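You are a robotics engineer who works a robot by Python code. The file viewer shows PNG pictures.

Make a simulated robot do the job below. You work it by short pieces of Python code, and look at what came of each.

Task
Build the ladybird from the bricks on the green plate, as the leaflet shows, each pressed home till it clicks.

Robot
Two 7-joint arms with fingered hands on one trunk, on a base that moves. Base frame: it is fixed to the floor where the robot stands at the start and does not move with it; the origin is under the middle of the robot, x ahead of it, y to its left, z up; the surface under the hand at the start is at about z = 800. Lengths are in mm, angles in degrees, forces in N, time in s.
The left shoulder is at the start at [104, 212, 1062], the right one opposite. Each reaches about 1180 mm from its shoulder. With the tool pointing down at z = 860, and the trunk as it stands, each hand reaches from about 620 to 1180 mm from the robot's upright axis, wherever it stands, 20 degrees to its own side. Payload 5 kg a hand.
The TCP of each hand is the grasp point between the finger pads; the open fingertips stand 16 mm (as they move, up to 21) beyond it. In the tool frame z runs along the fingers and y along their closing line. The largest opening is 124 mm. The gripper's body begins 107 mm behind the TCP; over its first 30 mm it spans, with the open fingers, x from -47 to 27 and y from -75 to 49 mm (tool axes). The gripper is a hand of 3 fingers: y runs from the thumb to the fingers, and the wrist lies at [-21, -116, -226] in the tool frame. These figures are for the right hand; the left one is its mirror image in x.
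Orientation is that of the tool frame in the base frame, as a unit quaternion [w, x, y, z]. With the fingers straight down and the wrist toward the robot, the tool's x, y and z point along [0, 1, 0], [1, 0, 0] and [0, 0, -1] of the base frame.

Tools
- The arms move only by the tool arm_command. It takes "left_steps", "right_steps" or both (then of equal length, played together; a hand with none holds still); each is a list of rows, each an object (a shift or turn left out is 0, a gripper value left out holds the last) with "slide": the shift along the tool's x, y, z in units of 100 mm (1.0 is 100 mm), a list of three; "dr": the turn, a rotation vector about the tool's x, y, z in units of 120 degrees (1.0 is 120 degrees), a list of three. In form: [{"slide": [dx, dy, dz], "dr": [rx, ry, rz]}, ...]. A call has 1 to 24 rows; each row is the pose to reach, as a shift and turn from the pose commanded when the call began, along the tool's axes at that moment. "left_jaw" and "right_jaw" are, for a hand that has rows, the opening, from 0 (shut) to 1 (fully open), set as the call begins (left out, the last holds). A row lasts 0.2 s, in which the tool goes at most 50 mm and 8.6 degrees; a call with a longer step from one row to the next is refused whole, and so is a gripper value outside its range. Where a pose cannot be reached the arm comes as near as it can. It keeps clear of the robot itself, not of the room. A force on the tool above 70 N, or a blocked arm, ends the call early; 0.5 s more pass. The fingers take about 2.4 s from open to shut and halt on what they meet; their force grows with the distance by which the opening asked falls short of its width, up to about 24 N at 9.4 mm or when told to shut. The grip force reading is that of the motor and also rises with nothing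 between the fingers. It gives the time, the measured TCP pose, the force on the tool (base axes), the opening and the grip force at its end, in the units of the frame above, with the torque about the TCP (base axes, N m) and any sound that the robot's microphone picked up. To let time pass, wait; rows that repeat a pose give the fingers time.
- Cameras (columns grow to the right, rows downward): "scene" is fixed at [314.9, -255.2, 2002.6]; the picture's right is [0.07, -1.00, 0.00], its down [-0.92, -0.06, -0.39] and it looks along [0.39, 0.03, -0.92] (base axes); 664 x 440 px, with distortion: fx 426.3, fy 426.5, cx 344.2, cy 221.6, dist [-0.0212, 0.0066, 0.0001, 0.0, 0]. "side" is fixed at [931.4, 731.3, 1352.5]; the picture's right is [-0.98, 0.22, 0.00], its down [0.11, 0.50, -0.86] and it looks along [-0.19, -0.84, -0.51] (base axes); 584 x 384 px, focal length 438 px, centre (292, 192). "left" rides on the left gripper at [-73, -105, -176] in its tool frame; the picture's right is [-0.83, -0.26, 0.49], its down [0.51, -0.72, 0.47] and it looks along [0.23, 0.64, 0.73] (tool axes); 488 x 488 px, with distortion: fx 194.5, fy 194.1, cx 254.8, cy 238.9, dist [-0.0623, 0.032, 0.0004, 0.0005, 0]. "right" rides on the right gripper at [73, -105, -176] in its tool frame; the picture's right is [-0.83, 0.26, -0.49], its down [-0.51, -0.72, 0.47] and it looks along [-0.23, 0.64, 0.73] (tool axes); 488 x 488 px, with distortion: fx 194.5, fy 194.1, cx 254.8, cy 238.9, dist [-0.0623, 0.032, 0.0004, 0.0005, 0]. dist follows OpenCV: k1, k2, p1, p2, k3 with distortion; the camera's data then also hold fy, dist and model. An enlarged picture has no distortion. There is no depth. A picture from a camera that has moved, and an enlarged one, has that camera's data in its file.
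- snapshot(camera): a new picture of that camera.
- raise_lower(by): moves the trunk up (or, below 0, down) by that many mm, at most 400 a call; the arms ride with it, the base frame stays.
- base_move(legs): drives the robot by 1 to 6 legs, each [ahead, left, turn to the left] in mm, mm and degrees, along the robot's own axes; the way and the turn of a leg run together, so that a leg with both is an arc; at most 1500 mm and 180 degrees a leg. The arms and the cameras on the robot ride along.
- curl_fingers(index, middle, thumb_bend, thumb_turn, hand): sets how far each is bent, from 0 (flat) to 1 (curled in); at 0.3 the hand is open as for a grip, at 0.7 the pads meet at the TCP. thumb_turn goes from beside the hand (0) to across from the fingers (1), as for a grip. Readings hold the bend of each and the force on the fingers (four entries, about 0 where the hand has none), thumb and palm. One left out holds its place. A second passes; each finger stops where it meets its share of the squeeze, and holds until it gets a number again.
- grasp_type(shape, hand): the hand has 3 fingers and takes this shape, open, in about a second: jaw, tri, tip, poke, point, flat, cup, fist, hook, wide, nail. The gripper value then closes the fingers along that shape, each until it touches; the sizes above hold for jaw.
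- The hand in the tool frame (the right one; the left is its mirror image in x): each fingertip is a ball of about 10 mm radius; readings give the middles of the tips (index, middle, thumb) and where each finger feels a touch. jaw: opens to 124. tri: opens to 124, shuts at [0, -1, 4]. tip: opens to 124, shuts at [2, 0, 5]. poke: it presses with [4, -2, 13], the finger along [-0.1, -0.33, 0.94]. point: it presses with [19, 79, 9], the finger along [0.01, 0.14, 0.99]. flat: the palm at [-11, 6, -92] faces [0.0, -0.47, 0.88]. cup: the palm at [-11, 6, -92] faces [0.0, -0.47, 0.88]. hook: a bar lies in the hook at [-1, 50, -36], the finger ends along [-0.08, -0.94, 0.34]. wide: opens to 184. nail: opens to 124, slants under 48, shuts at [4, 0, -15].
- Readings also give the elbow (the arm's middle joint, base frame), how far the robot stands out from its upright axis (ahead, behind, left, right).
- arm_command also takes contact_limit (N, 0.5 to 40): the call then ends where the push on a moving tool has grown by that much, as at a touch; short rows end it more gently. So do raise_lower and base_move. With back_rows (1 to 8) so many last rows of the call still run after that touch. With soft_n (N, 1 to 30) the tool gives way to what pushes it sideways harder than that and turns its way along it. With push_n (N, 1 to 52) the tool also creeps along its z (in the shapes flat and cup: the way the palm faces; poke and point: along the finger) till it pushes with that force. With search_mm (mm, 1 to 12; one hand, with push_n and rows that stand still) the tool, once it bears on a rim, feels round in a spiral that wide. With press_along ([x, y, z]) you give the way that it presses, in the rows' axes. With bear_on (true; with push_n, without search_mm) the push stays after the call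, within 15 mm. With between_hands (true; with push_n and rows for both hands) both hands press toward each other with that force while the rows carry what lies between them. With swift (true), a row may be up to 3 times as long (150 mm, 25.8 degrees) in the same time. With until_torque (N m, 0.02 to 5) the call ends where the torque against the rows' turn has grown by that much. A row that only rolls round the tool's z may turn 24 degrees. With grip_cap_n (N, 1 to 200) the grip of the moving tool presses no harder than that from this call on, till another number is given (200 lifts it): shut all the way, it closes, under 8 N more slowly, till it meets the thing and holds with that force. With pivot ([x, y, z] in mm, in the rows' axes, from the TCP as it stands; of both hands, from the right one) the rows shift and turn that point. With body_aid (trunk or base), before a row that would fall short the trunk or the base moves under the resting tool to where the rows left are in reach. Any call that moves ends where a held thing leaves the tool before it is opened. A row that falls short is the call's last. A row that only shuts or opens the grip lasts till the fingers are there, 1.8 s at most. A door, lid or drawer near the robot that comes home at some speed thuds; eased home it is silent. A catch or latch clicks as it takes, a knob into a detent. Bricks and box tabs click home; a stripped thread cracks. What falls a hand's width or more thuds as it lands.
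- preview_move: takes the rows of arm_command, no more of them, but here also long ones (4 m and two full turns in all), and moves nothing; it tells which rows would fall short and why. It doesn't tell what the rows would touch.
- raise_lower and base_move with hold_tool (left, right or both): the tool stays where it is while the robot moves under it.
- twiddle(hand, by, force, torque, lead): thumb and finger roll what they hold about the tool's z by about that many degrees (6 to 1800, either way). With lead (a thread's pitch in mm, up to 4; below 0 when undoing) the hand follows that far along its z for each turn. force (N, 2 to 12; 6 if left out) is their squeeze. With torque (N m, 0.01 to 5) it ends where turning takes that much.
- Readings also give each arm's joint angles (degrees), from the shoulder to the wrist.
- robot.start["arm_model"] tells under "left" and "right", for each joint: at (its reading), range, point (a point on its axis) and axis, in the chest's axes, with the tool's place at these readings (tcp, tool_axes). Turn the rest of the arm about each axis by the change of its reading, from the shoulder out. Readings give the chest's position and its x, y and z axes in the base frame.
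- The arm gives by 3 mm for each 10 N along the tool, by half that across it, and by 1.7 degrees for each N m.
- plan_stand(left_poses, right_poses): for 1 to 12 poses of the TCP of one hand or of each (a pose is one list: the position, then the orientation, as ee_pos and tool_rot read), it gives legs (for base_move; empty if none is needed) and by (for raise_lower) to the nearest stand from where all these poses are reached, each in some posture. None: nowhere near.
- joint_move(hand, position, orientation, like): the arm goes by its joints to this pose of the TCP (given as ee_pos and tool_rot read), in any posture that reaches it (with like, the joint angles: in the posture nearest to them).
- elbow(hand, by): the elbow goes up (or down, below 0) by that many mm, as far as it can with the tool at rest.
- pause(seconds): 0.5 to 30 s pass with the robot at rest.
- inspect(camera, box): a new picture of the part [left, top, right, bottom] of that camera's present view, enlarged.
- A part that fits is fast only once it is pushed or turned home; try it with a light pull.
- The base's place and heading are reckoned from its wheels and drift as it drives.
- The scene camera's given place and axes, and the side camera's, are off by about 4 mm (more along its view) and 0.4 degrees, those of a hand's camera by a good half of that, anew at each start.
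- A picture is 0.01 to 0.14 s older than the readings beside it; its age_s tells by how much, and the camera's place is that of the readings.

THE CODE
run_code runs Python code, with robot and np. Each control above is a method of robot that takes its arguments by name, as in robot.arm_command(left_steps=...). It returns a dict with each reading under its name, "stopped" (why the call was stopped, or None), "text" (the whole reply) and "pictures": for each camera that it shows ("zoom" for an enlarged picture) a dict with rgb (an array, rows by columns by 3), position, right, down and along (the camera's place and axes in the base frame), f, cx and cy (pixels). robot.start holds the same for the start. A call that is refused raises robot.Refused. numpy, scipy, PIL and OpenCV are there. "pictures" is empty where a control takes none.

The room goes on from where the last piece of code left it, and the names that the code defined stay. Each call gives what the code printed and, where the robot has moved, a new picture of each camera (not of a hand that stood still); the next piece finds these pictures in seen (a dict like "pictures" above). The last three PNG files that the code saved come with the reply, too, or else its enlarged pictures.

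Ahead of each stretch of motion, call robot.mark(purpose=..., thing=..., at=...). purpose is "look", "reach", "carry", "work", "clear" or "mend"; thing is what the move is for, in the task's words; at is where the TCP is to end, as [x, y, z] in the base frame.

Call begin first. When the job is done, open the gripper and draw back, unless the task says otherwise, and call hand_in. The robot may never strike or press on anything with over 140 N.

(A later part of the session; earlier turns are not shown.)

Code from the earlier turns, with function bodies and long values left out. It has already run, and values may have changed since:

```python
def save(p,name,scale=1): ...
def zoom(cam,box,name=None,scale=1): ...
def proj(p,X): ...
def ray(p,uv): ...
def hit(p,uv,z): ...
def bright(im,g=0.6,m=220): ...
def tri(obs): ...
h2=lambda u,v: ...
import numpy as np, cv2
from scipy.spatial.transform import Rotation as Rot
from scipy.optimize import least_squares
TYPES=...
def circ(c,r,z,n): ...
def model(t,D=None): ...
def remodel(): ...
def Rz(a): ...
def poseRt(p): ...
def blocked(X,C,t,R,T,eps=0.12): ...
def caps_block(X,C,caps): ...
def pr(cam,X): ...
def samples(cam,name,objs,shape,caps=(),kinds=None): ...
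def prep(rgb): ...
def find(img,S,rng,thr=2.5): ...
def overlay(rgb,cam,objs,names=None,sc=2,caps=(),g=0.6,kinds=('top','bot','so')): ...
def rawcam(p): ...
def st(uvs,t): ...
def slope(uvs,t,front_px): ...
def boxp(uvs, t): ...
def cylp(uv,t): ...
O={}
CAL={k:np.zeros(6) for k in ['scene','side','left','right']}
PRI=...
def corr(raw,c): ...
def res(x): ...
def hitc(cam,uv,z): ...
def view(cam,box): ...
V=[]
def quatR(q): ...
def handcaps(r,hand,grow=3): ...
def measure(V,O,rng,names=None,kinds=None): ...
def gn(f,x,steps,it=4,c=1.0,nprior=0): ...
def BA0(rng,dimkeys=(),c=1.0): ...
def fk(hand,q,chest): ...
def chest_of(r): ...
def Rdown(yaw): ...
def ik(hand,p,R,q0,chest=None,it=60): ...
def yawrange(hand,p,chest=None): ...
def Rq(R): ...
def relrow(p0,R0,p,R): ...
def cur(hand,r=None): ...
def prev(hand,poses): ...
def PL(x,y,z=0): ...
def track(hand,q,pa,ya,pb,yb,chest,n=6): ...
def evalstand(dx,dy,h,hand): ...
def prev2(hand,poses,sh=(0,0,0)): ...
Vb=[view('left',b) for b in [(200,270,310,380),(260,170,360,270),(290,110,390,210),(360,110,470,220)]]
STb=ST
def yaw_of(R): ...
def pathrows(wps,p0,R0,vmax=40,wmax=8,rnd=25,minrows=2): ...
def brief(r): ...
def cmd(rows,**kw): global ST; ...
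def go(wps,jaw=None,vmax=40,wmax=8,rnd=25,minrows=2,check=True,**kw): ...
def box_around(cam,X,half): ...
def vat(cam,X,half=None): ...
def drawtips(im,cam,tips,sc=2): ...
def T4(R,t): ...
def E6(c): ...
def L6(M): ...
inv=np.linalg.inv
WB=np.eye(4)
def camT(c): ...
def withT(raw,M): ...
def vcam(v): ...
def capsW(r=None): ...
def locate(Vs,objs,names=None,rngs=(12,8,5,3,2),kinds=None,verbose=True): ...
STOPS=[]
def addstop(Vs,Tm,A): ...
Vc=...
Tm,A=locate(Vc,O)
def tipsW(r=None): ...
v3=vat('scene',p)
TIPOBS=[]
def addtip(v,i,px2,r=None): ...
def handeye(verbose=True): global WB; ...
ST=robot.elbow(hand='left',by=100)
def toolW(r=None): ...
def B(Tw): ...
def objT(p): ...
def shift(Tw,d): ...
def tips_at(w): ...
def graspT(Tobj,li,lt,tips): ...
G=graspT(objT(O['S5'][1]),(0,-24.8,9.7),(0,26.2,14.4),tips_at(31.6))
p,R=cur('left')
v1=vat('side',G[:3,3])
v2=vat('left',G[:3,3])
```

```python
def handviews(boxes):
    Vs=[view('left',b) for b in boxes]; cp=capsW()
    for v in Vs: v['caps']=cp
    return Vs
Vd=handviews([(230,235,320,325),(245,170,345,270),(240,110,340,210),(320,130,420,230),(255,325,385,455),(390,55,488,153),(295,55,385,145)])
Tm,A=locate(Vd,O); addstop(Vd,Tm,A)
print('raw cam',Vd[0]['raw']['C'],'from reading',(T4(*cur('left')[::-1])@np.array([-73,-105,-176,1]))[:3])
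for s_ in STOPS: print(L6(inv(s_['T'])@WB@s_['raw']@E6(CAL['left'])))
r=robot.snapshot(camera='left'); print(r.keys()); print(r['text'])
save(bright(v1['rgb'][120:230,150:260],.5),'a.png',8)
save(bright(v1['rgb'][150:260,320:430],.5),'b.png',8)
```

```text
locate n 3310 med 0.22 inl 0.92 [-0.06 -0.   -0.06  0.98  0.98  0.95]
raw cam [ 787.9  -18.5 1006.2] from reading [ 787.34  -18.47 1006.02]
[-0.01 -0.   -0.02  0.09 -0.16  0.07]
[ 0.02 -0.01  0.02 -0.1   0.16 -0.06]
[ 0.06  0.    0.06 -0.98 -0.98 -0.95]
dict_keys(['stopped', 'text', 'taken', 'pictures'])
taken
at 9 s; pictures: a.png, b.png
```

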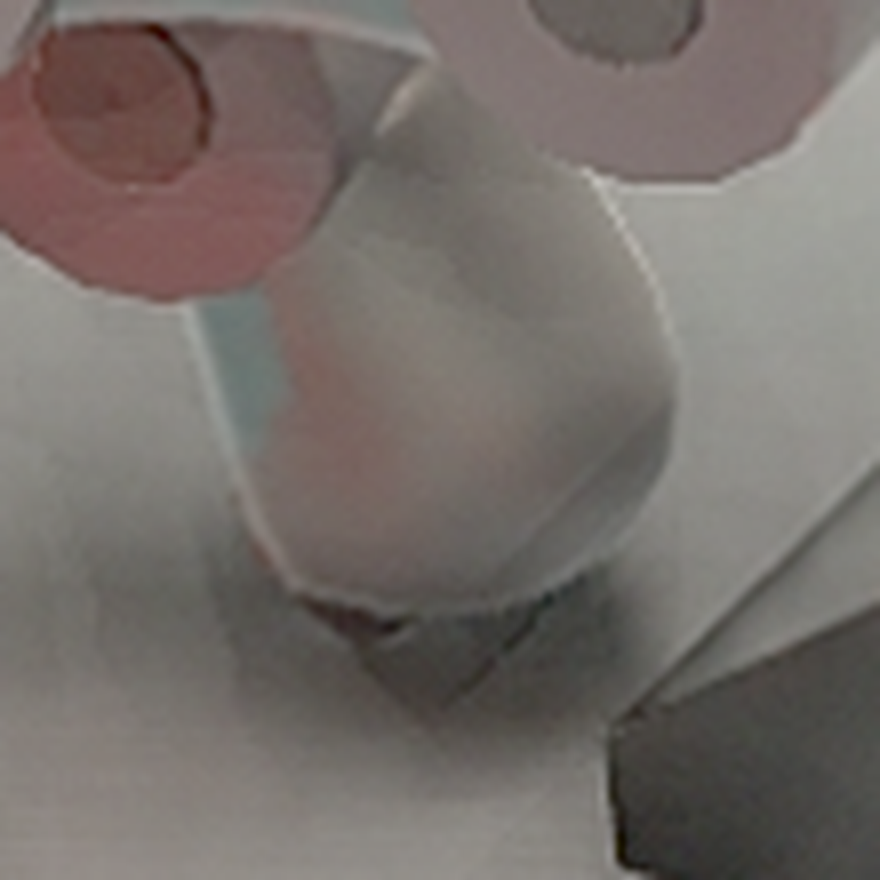

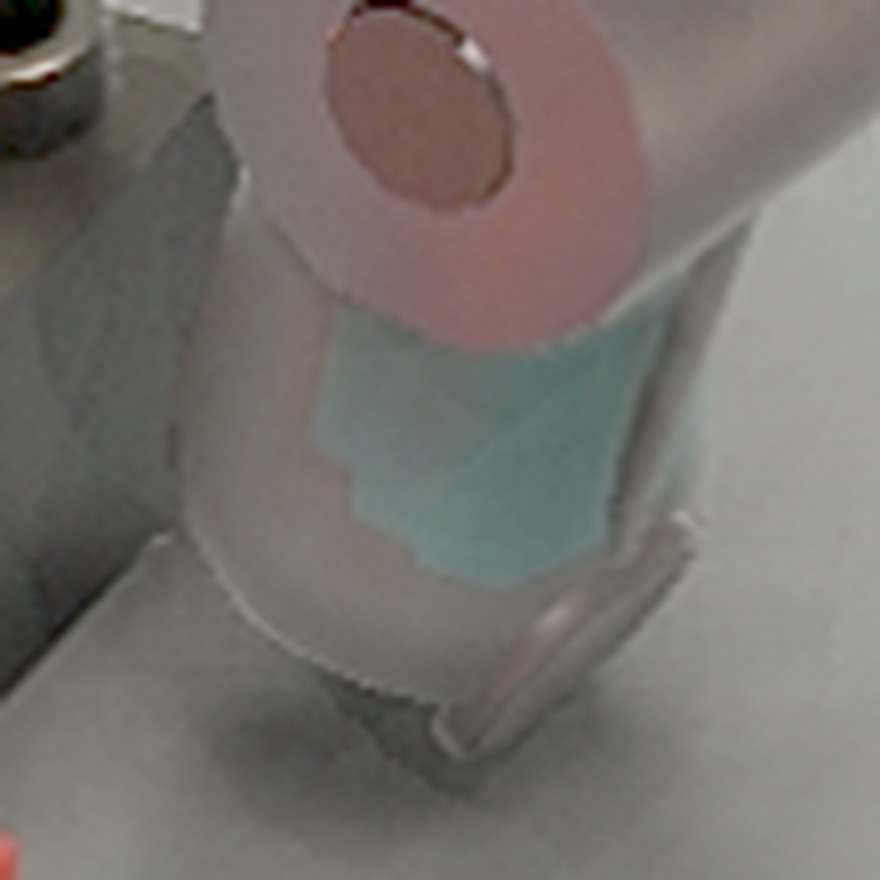

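```python
WB0=WB.copy()
def setlocal(Vs):
    global WB
    WB=Vs[0]['T']@inv(camT(Vs[0]['raw'])@E6(CAL['left']))
setlocal(Vd)
def loc(X,n): R,t=poseRt(O[n][1]); return (X-t)@R
print(loc(tipsW(),'S5'))
Tw=toolW(); d=G[:3,3]-Tw[:3,3]; d[2]=0.9; print(d)
p0,R0=cur('left'); row=relrow(p0,R0,*B(shift(Tw,d)))
cmd([row]*4,left_jaw=0.0,grip_cap_n=12)
print(ST['text'])
Ve=handviews([(230,235,320,325),(245,170,345,270),(240,110,340,210),(320,130,420,230),(255,325,385,455)])
Tm,A=locate(Ve,O,names=[n for n in O if n!='S5'],rngs=(6,4,2)); setlocal(Ve); print(loc(tipsW(),'S5'))
v1=vat('side',G[:3,3]); v2=Ve[0]
save(drawtips(overlay(v1['rgb'],vcam(v1),O,caps=capsW(),g=.5),vcam(v1),tipsW()),'a.png')
save(drawtips(overlay(v2['rgb'],vcam(v2),O,caps=capsW(),g=.5),vcam(v2),tipsW()),'b.png')
```

```text
[[  1.45 -30.37  10.14]
 [ 13.27   3.79  72.14]
 [  0.96  34.42  14.96]]
[ 0.44 -1.96  0.9 ]
t 10.4 pos [909.0, -16.4, 825.4] yaw -34.8 F [1.3, 2.7, 7.4] w 26.8 gf 0.0 ff [0.0, 0.1, 0.1, 0.0, 0.0, 0.0] tips [[-1.5, 23.0, 5.1], [0.2, -21.7, 4.7]] elb [531.5, 381.4, 999.3] | left_mean force: [2.2, 2.27, 5.83] / left joints allow a turn about the tool's z of: [160.0, -180.0]
t: 10.4
left_ee_pos: [909.0, -16.4, 825.4]
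left_tool_rot: [-0.022, 0.886, 0.463, -0.009]
left_contact_force: [1.3, 2.7, 7.4]
left_mean force: [2.2, 2.27, 5.83]
left_moment: [-0.05, -0.14, 0.04]
left_grip_width: 26.8
left_grasp_force: 0.0
left_shape: tip
left_bend: [0.61, 0.93, 0.63, 1.0]
left_finger forces: [0.0, 0.1, 0.1, 0.0, 0.0, 0.0]
left_fingertips: [[-1.5, 23.0, 5.1], [11.7, -4.1, -55.3], [0.2, -21.7, 4.7]]
left_joint angles: [117.4, 38.3, -75.9, 90.9, 71.9, -65.1, 17.8]
left_elbow: [531.5, 381.4, 999.3]
right_ee_pos: [648.3, -406.2, 1024.2]
right_tool_rot: [0.0, 0.708, 0.706, 0.0]
right_contact_force: [-0.6, 0.5, -0.7]
right_mean force: [-0.1, -0.26, -0.02]
right_moment: [0.0, 0.0, 0.0]
right_grip_width: 123.7
right_grasp_force: 0.0
right_shape: jaw
right_bend: [0.3, 0.3, 0.3, 0.97]
right_finger forces: [0.0, 0.0, 0.1, 0.1, 0.1, 0.1]
right_fingertips: [[8.6, 70.7, 3.7], [-16.0, 71.8, 5.2], [-0.1, -71.8, 1.6]]
right_joint angles: [99.0, 62.8, -26.5, 130.6, -108.7, 106.2, -130.2]
right_elbow: [359.2, -733.1, 976.0]
left joints allow a turn about the tool's z of: [160.0, -180.0]
trunk travel left (down, up): [-250.0, 313.0]
robot x, y, heading: [35.5, -100.1, -0.2]
stands out: [937.0, 301.0, 571.0, 725.0]
chest position: [123.0, -100.9, 1073.4]
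chest axes: [[0.7943, -0.0011, -0.6075], [0.0012, 1.0, -0.0001], [0.6075, -0.0007, 0.7943]]
locate n 1630 med 0.45 inl 0.67 [-0.23 -0.45 -0.08 -0.13 -1.17 -2.11]
[[ -0.36 -21.99  12.69]
 [ 11.11   2.92  74.37]
 [ -0.81  22.68  15.13]]
at 10 s; pictures: scene, left, side, a.png, b.png
```

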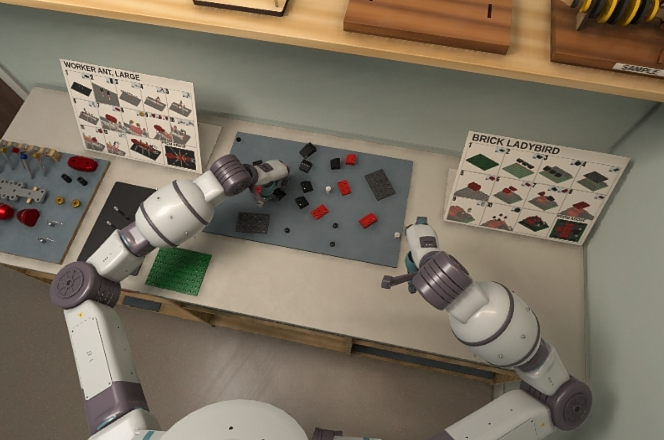

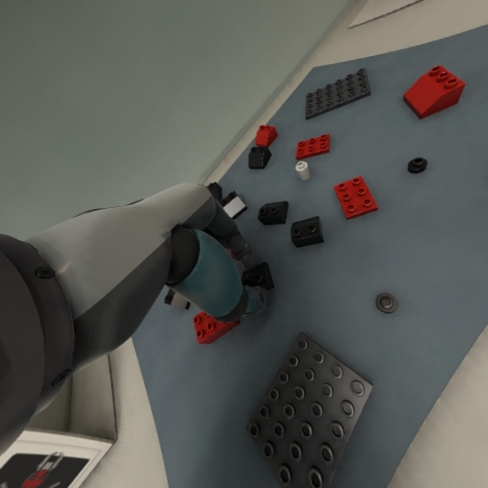

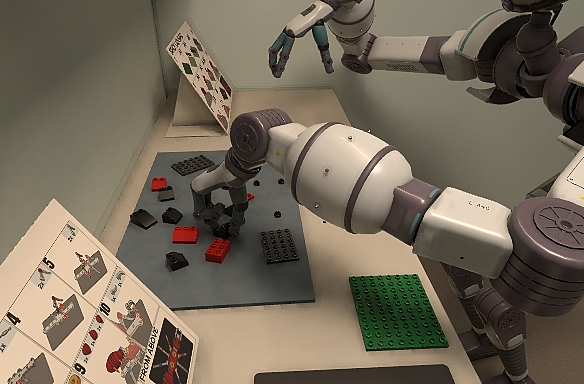

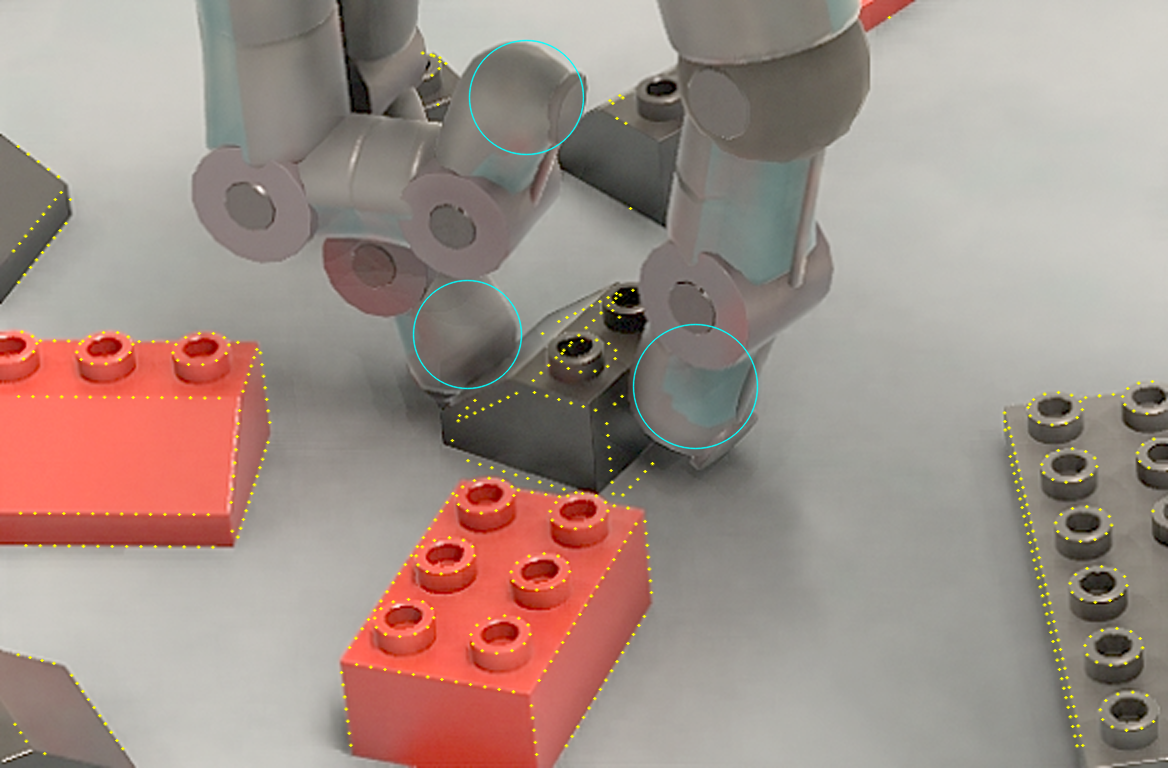

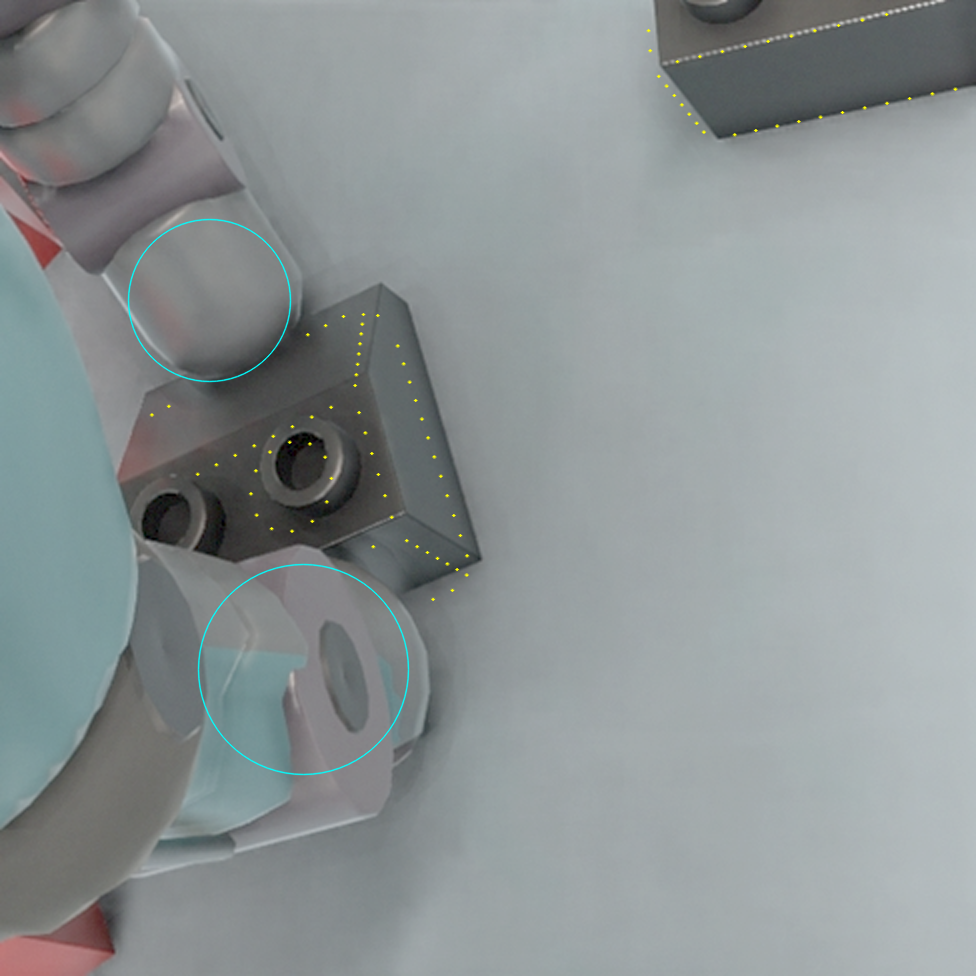

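```python
def fitobj(Vs,objs,name,rngs=(10,6,4,2.5,2),dof=6,prior=(3,3,3,5,4,4),verbose=True,kinds=None):
    p=np.array(objs[name][1],float); p=np.r_[p,np.zeros(6-len(p))]; p0=p.copy(); idx=[0,1,2,3,4,5] if dof==6 else ([0,1,3] if dof==3 else [0,1,2,3])
    pri=np.array(prior,float)[idx]
    if TYPES[objs[name][0]][0]=='cyl': pri[idx.index(3)]=1e-3
    for rng in rngs:
        objs[name][1]=p.copy(); M=measure(Vs,objs,rng,[name],kinds if rng<6 else ('top','bot','so'))
        if not M: print('no edges'); return p
        cams=[vcam(m['v']) for m in M]
        def f(x):
            q=p.copy(); q[idx]=x; R,t=poseRt(q)
            return np.concatenate([((pr(c,m['L']@R.T+t)-m['uv'])*m['n']).sum(1)*m['w'] for m,c in zip(M,cams)]+[(x-p0[idx])/pri])
        x,r,A=gn(f,p[idx],1e-3,it=2,c=max(.5,rng/4),nprior=len(idx)); p[idx]=x
    objs[name][1]=p
    if verbose: print('fit',name,p,'n',[len(m['uv']) for m in M],'med %.2f inl %.2f'%(np.median(np.abs(r)),np.mean(np.abs(r)<.7)),'sd',np.sqrt(np.diag(inv(A))))
    return p
for v in Ve: v['T']=None
WB=WB0.copy()
Tm,A=locate(Ve,O,names=[n for n in O if n!='S5'],rngs=(14,10,6,4,2)); setlocal(Ve)
v1['caps']=capsW(); v3=vat('scene',G[:3,3]); v3['caps']=capsW()
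print(O['S5'][1]); fitobj([Ve[0],v1,v3],O,'S5'); print(loc(tipsW(),'S5'))
save(drawtips(overlay(v1['rgb'],vcam(v1),O,caps=capsW(),g=.5),vcam(v1),tipsW()),'a.png')
save(drawtips(overlay(v2['rgb'],vcam(v2),O,caps=capsW(),g=.5),vcam(v2),tipsW()),'b.png')
save(drawtips(overlay(v3['rgb'],vcam(v3),O,caps=capsW(),g=.5),vcam(v3),tipsW()),'c.png')
```

```text
locate n 2165 med 0.23 inl 0.90 [ 0.02 -0.09 -0.06 -1.1   1.02  0.44]
[907.38 -11.   807.62  52.98]
fit S5 [908.88 -14.04 807.62  50.38  -0.02  -0.06] n [75, 100, 99] med 0.21 inl 0.95 sd [0.08 0.07 0.07 0.18 0.2  0.21]
[[  2.94 -20.08  11.55]
 [ 13.78   5.28  73.17]
 [  0.77  24.54  13.99]]
at 10 s; pictures: a.png, b.png, c.png
```

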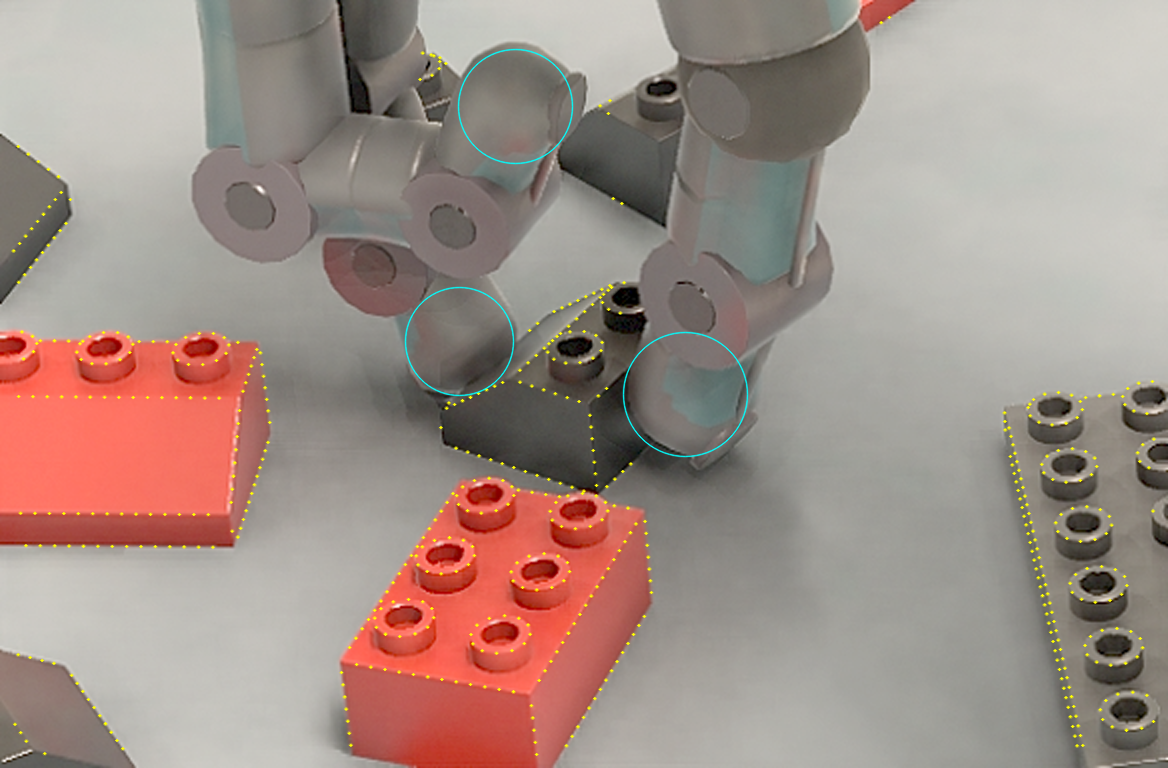

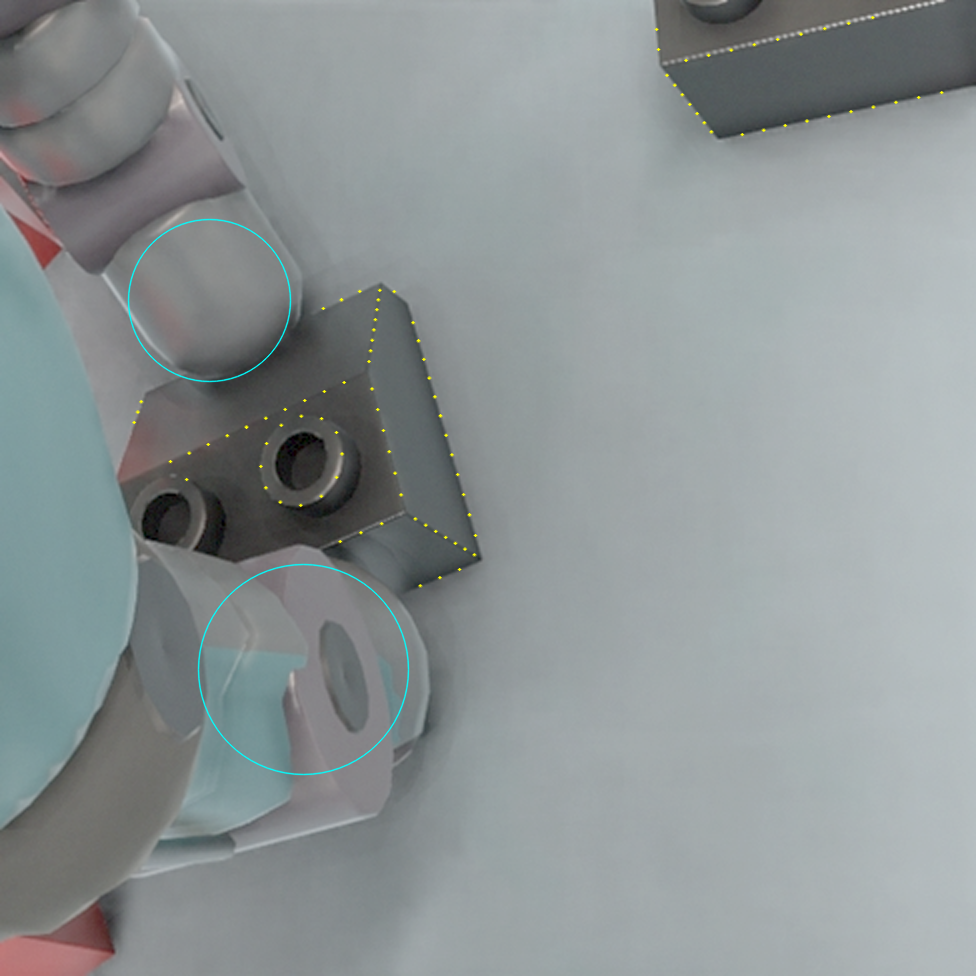

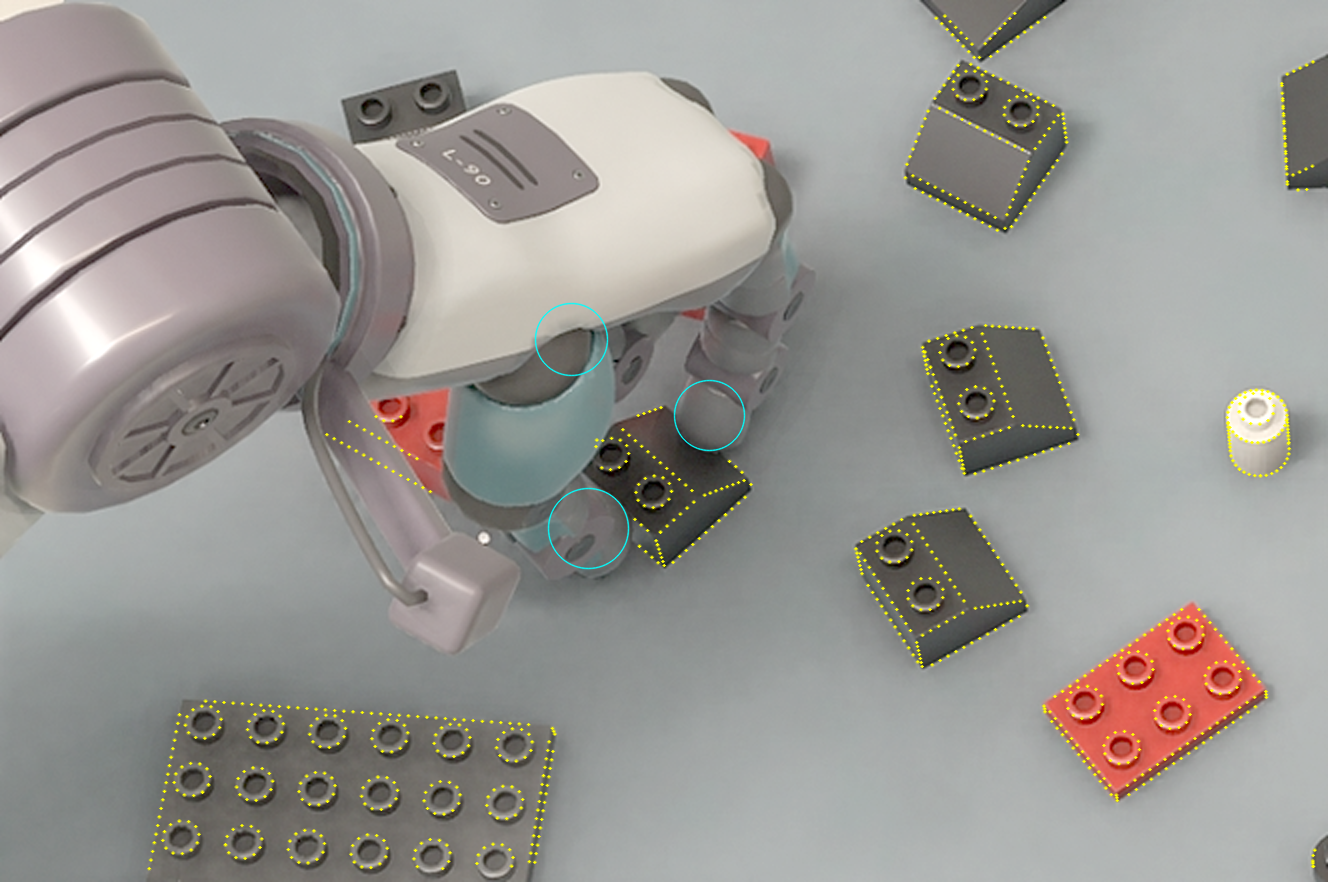

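```python
ST=robot.pause(seconds=0.5); print(brief(ST)); print(ST['left_bend'])
```

```text
t 10.9 pos [908.9, -14.8, 827.1] yaw -34.9 F [1.0, 1.6, 6.7] w 10.8 gf 5.1 ff [2.6, 0.0, 0.0, 0.0, 1.4, 0.0] tips [[-1.9, 19.2, 6.3], [0.0, -18.8, 5.1]] elb [531.9, 378.6, 1001.0] | left_mean force: [1.7, 2.5, 7.73] / left_touch: [[-1.5, 15.1, 10.4], -, [-0.6, -13.2, 3.3]]
[0.62, 0.93, 0.66, 1.0]
at 11 s; pictures: scene, left, side
```

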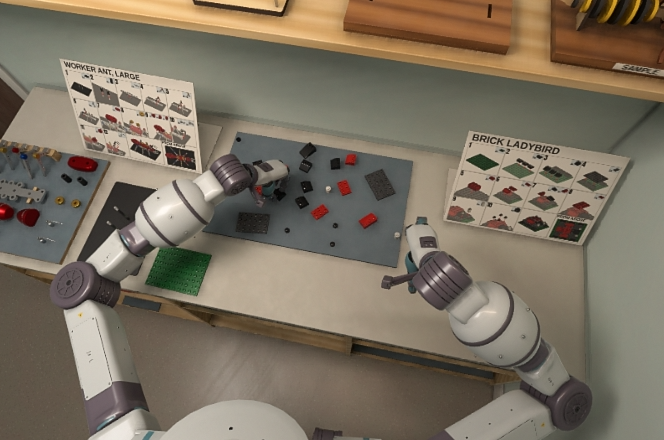

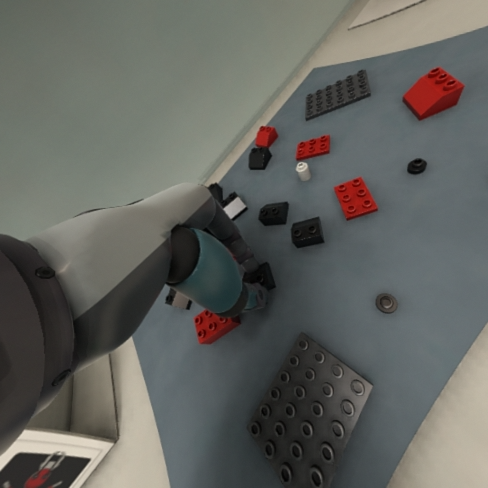

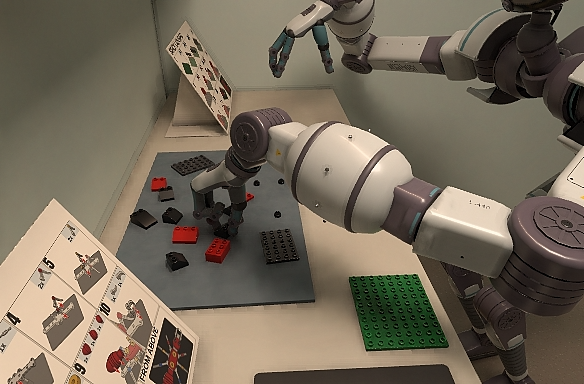

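```python
WB=WB0.copy()
Ve=handviews([(230,235,320,325),(245,170,345,270),(240,110,340,210),(320,130,420,230),(255,325,385,455)])
Tm,A=locate(Ve,O,names=[n for n in O if n!='S5'],rngs=(14,10,6,4,2)); setlocal(Ve)
v1=vat('side',G[:3,3]); v2=Ve[0]; v1['caps']=capsW(); v3=vat('scene',G[:3,3]); v3['caps']=capsW()
fitobj([Ve[0],v1,v3],O,'S5'); print(loc(tipsW(),'S5'))
Tt=toolW(); print('touch',[loc(Tt[:3,:3]@np.array(t)+Tt[:3,3],'S5') for t in ST['left_touch'] if t is not None and len(t)==3])
save(drawtips(overlay(v1['rgb'],vcam(v1),O,caps=capsW(),g=.5),vcam(v1),tipsW()),'a.png')
save(drawtips(overlay(v2['rgb'],vcam(v2),O,caps=capsW(),g=.5),vcam(v2),tipsW()),'b.png')
save(drawtips(overlay(v3['rgb'],vcam(v3),O,caps=capsW(),g=.5),vcam(v3),tipsW()),'c.png')
```

```text
locate n 2180 med 0.23 inl 0.91 [ 0.    0.01 -0.09  0.35  1.38 -0.83]
fit S5 [908.09 -14.82 807.66  50.35   0.04  -0.05] n [74, 94, 103] med 0.19 inl 0.95 sd [0.08 0.07 0.07 0.18 0.2  0.21]
[[  2.74 -13.8   12.1 ]
 [ 14.37   7.79  74.72]
 [  1.4   24.14  15.01]]
touch [array([ 2.79, -9.5 ,  8.19]), array([ 1.28, 18.43, 16.56])]
at 11 s; pictures: a.png, b.png, c.png
```

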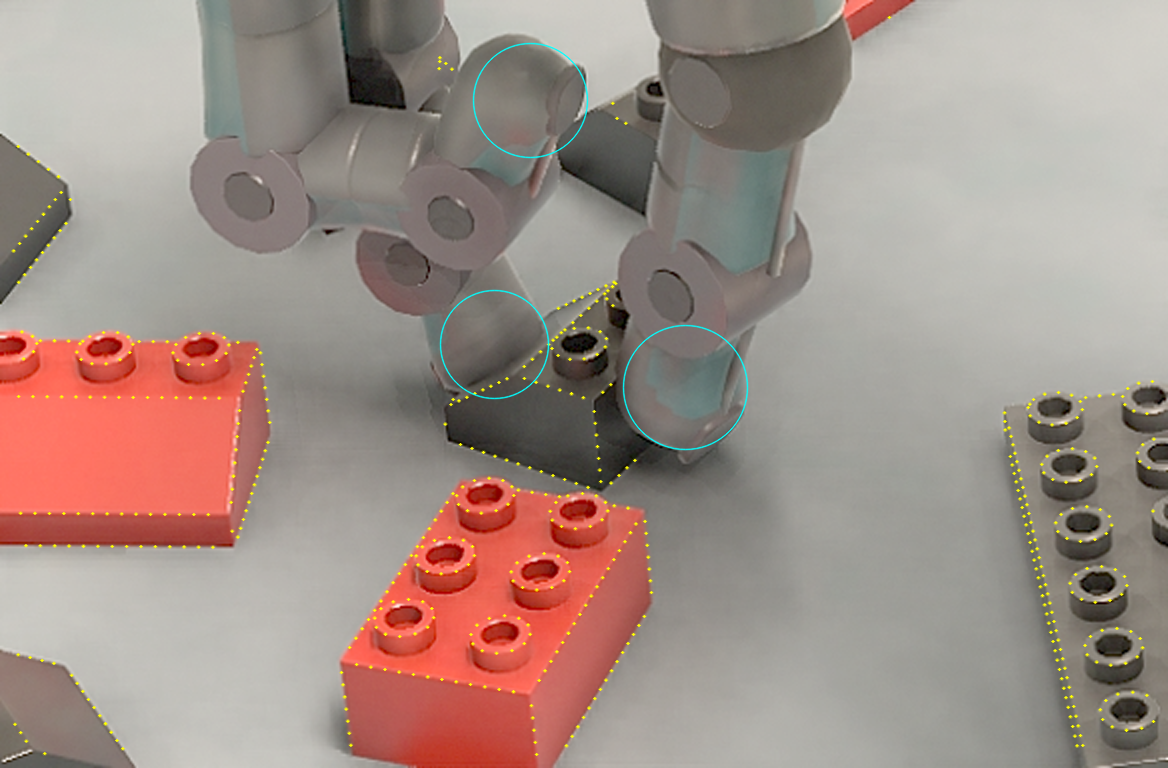

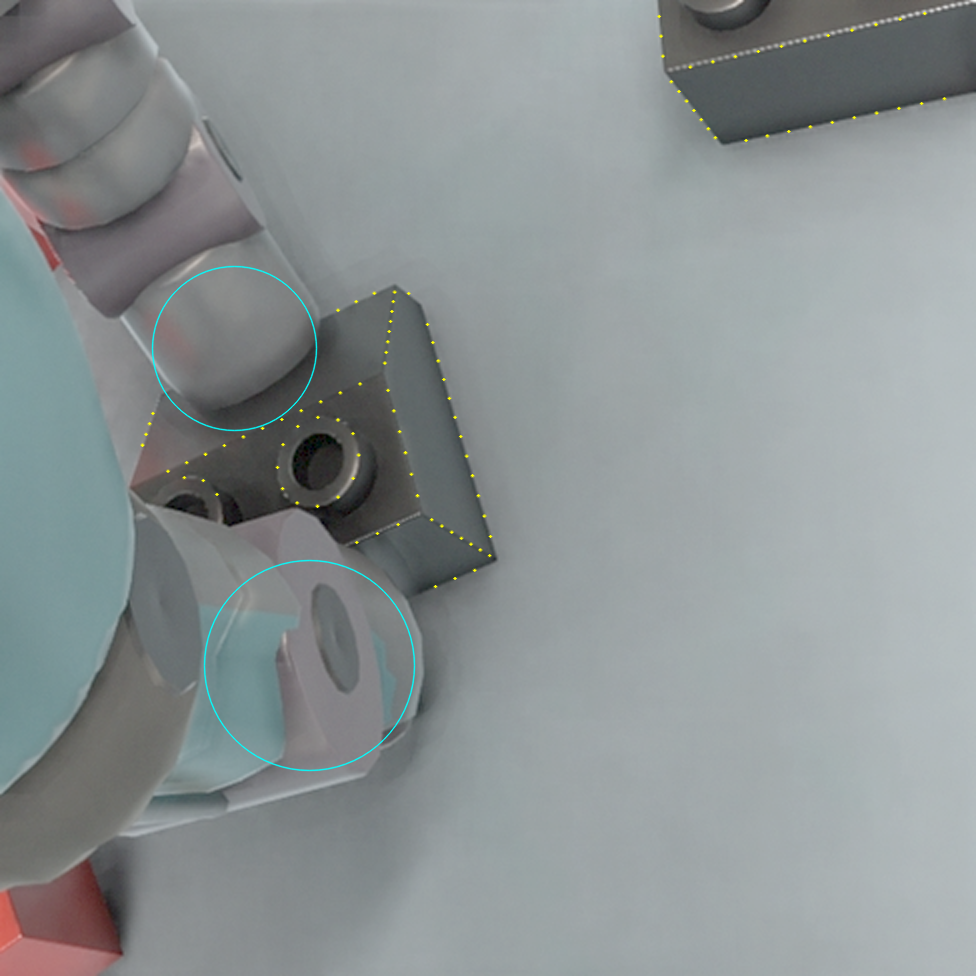

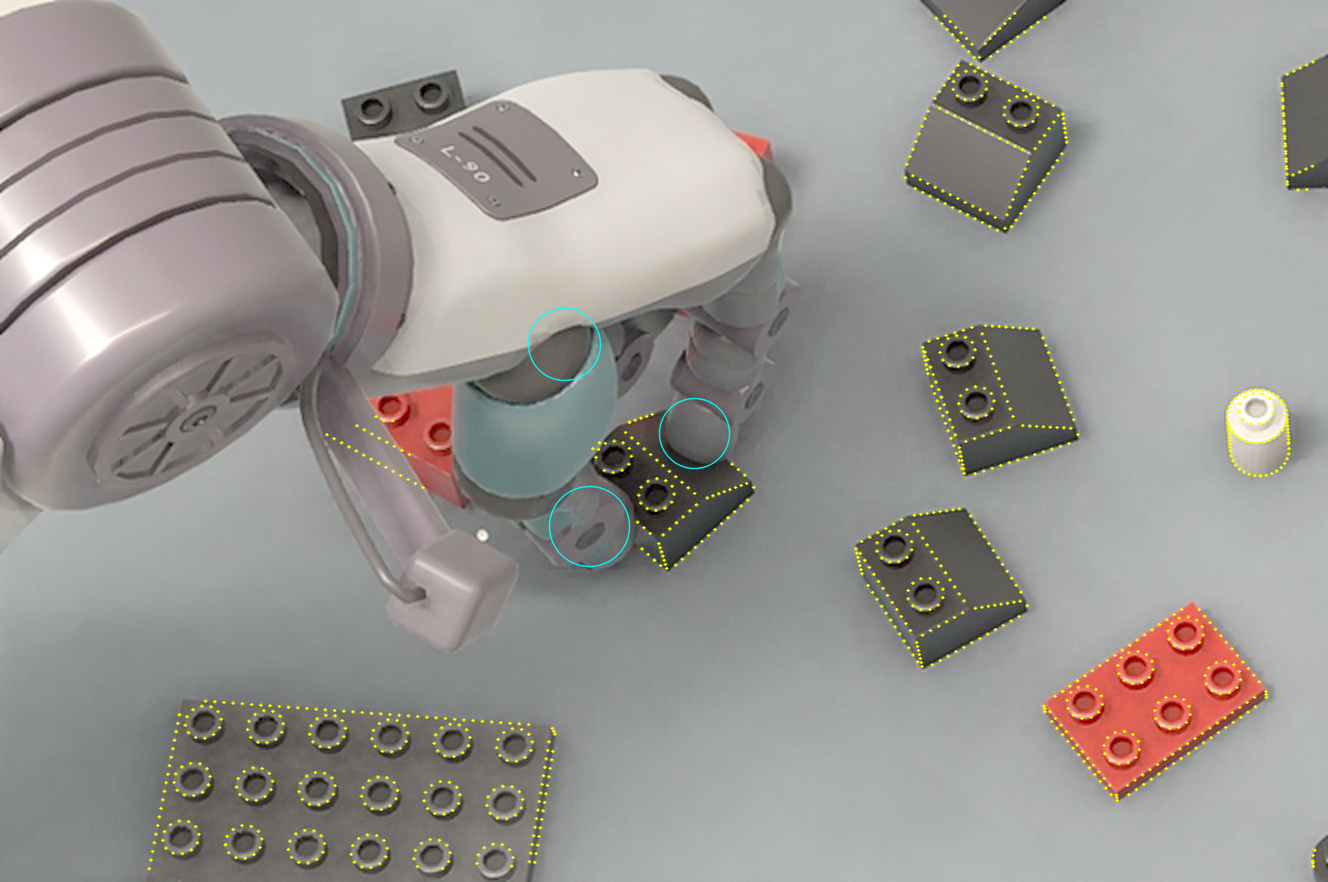

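```python
robot.mark(purpose='carry',thing='black slope brick',at=[909,-15,847])
Tw=toolW(); HELD=inv(Tw)@objT(O['S5'][1])
go([B(shift(Tw,(0,0,20)))],vmax=6,check=False)
print(ST['text'].split('right_')[0])
WB=WB0.copy()
Ve=handviews([(230,235,320,325),(245,170,345,270),(240,110,340,210),(320,130,420,230),(255,325,385,455)])
Tm,A=locate(Ve,O,names=[n for n in O if n!='S5'],rngs=(14,10,6,4,2)); setlocal(Ve)
v1=vat('side',G[:3,3]+[0,0,10]); v2=Ve[0]; v1['caps']=capsW()
save(drawtips(overlay(v1['rgb'],vcam(v1),O,caps=capsW(),g=.5),vcam(v1),tipsW()),'a.png')
save(drawtips(overlay(v2['rgb'],vcam(v2),O,caps=capsW(),g=.5),vcam(v2),tipsW()),'b.png')
```

```text
t 12.8 pos [910.1, -16.6, 843.3] yaw -34.9 F [0.2, -0.7, 3.7] w 0.0 gf 11.7 ff [0.1, 0.0, 0.0, 0.0, 0.1, 0.1] tips [[-3.7, 7.3, 6.4], [-0.3, -8.1, 3.5]] elb [535.6, 373.2, 1007.8] STOPPED:stopped in row 5 (left hand): the held thing left the tool; the commanded pose is now the measured one | left joints allow a turn about the tool's z of: [150.0, -180.0] / stopped in row 5 (left hand): the held thing left the tool; the commanded pose is now the measured one
t: 12.8
left_ee_pos: [910.1, -16.6, 843.3]
left_tool_rot: [-0.023, 0.886, 0.462, -0.01]
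left_contact_force: [0.2, -0.7, 3.7]
left_moment: [-0.09, 0.05, -0.01]
left_grip_width: 0.0
left_grasp_force: 11.7
left_shape: tip
left_bend: [0.68, 0.93, 0.7, 1.0]
left_finger forces: [0.1, 0.0, 0.0, 0.0, 0.1, 0.1]
left_fingertips: [[-3.7, 7.3, 6.4], [13.7, -4.4, -57.5], [-0.3, -8.1, 3.5]]
left_joint angles: [118.4, 38.0, -75.1, 90.6, 73.0, -66.7, 17.3]
left_elbow: [535.6, 373.2, 1007.8]

locate n 2488 med 0.31 inl 0.82 [ 0.02 -0.09 -0.03 -0.3  -0.04 -1.17]
at 13 s; pictures: scene, left, side, a.png, b.png
```

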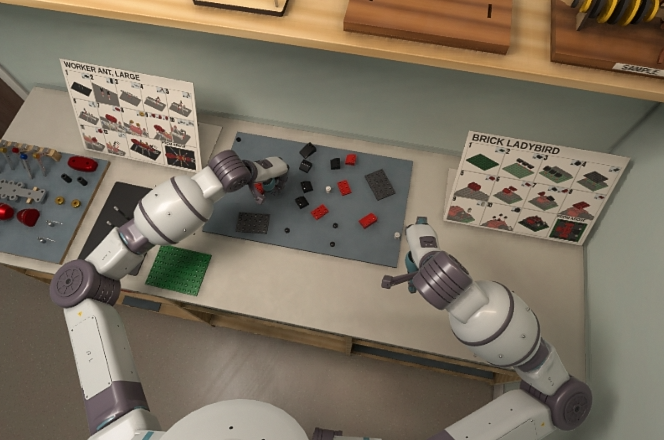

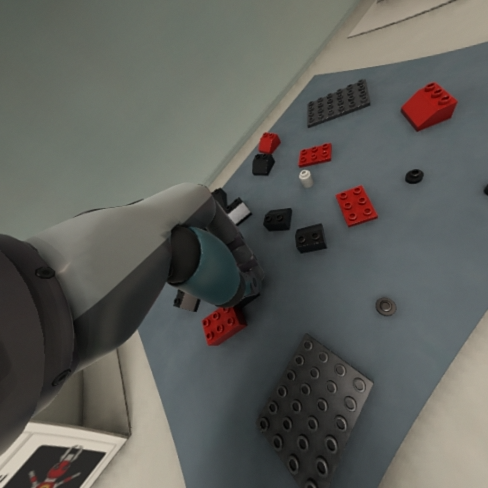

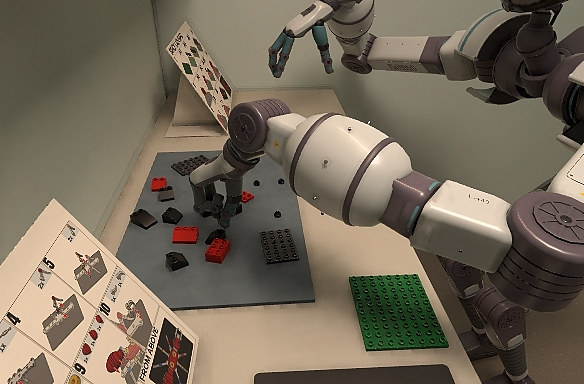

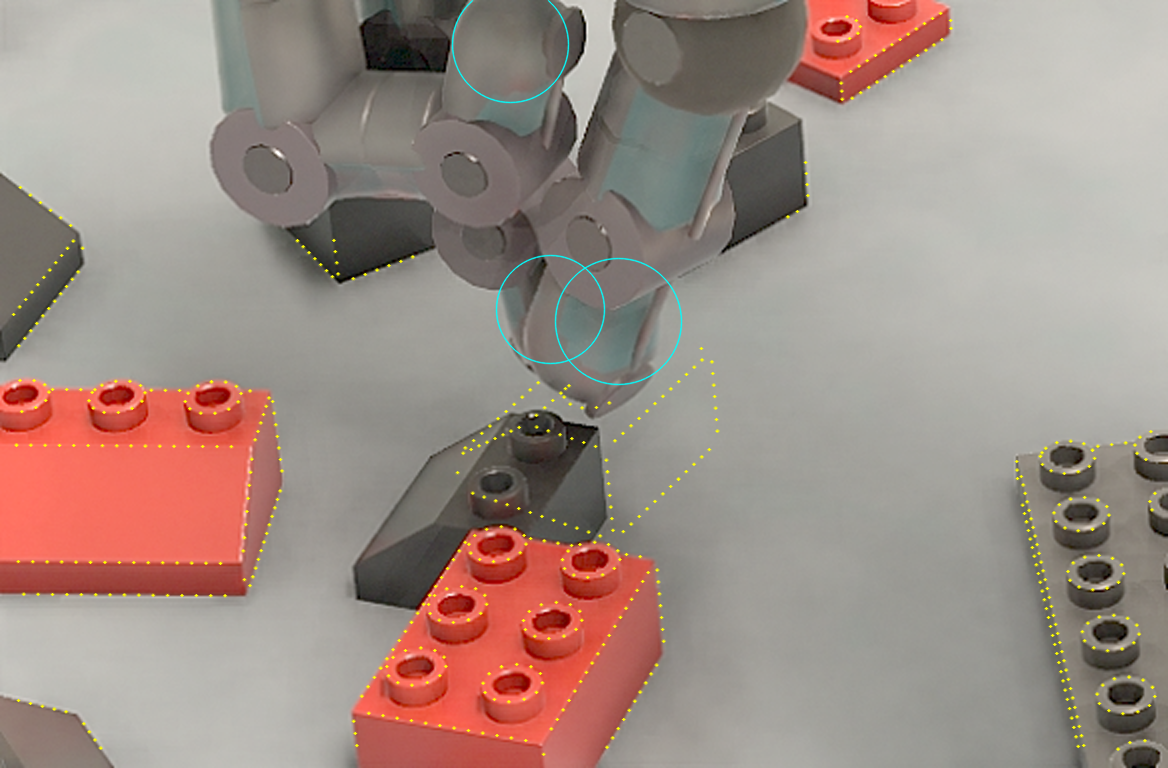

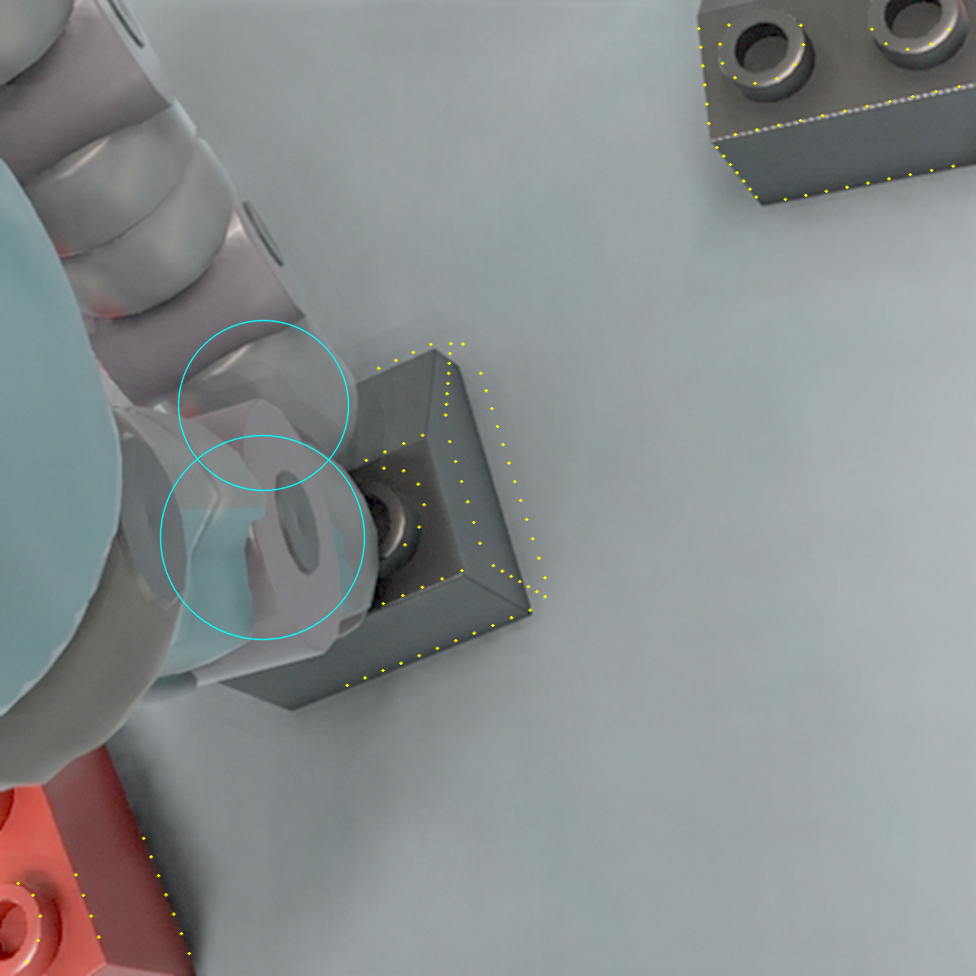

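```python
WB=WB0.copy()
Ve=handviews([(230,235,320,325),(245,170,345,270),(240,110,340,210),(320,130,420,230),(255,325,385,455)])
Tm,A=locate(Ve,O,names=[n for n in O if n not in('S5','RB')],rngs=(14,10,6,4,2)); setlocal(Ve)
v1=vat('side',G[:3,3]+[0,0,10]); v2=Ve[0]; v1['caps']=capsW(); v3=vat('scene',G[:3,3]); v3['caps']=capsW()
save(drawtips(overlay(v1['rgb'],vcam(v1),O,caps=capsW(),g=.5),vcam(v1),tipsW()),'a.png')
save(drawtips(overlay(v2['rgb'],vcam(v2),O,caps=capsW(),g=.5),vcam(v2),tipsW()),'b.png')
save(drawtips(overlay(v3['rgb'],vcam(v3),O,caps=capsW(),g=.5),vcam(v3),tipsW()),'c.png')
```

```text
locate n 2451 med 0.21 inl 0.92 [-0.04  0.03  0.01 -0.66  0.83 -0.74]
at 13 s; pictures: a.png, b.png, c.png
```

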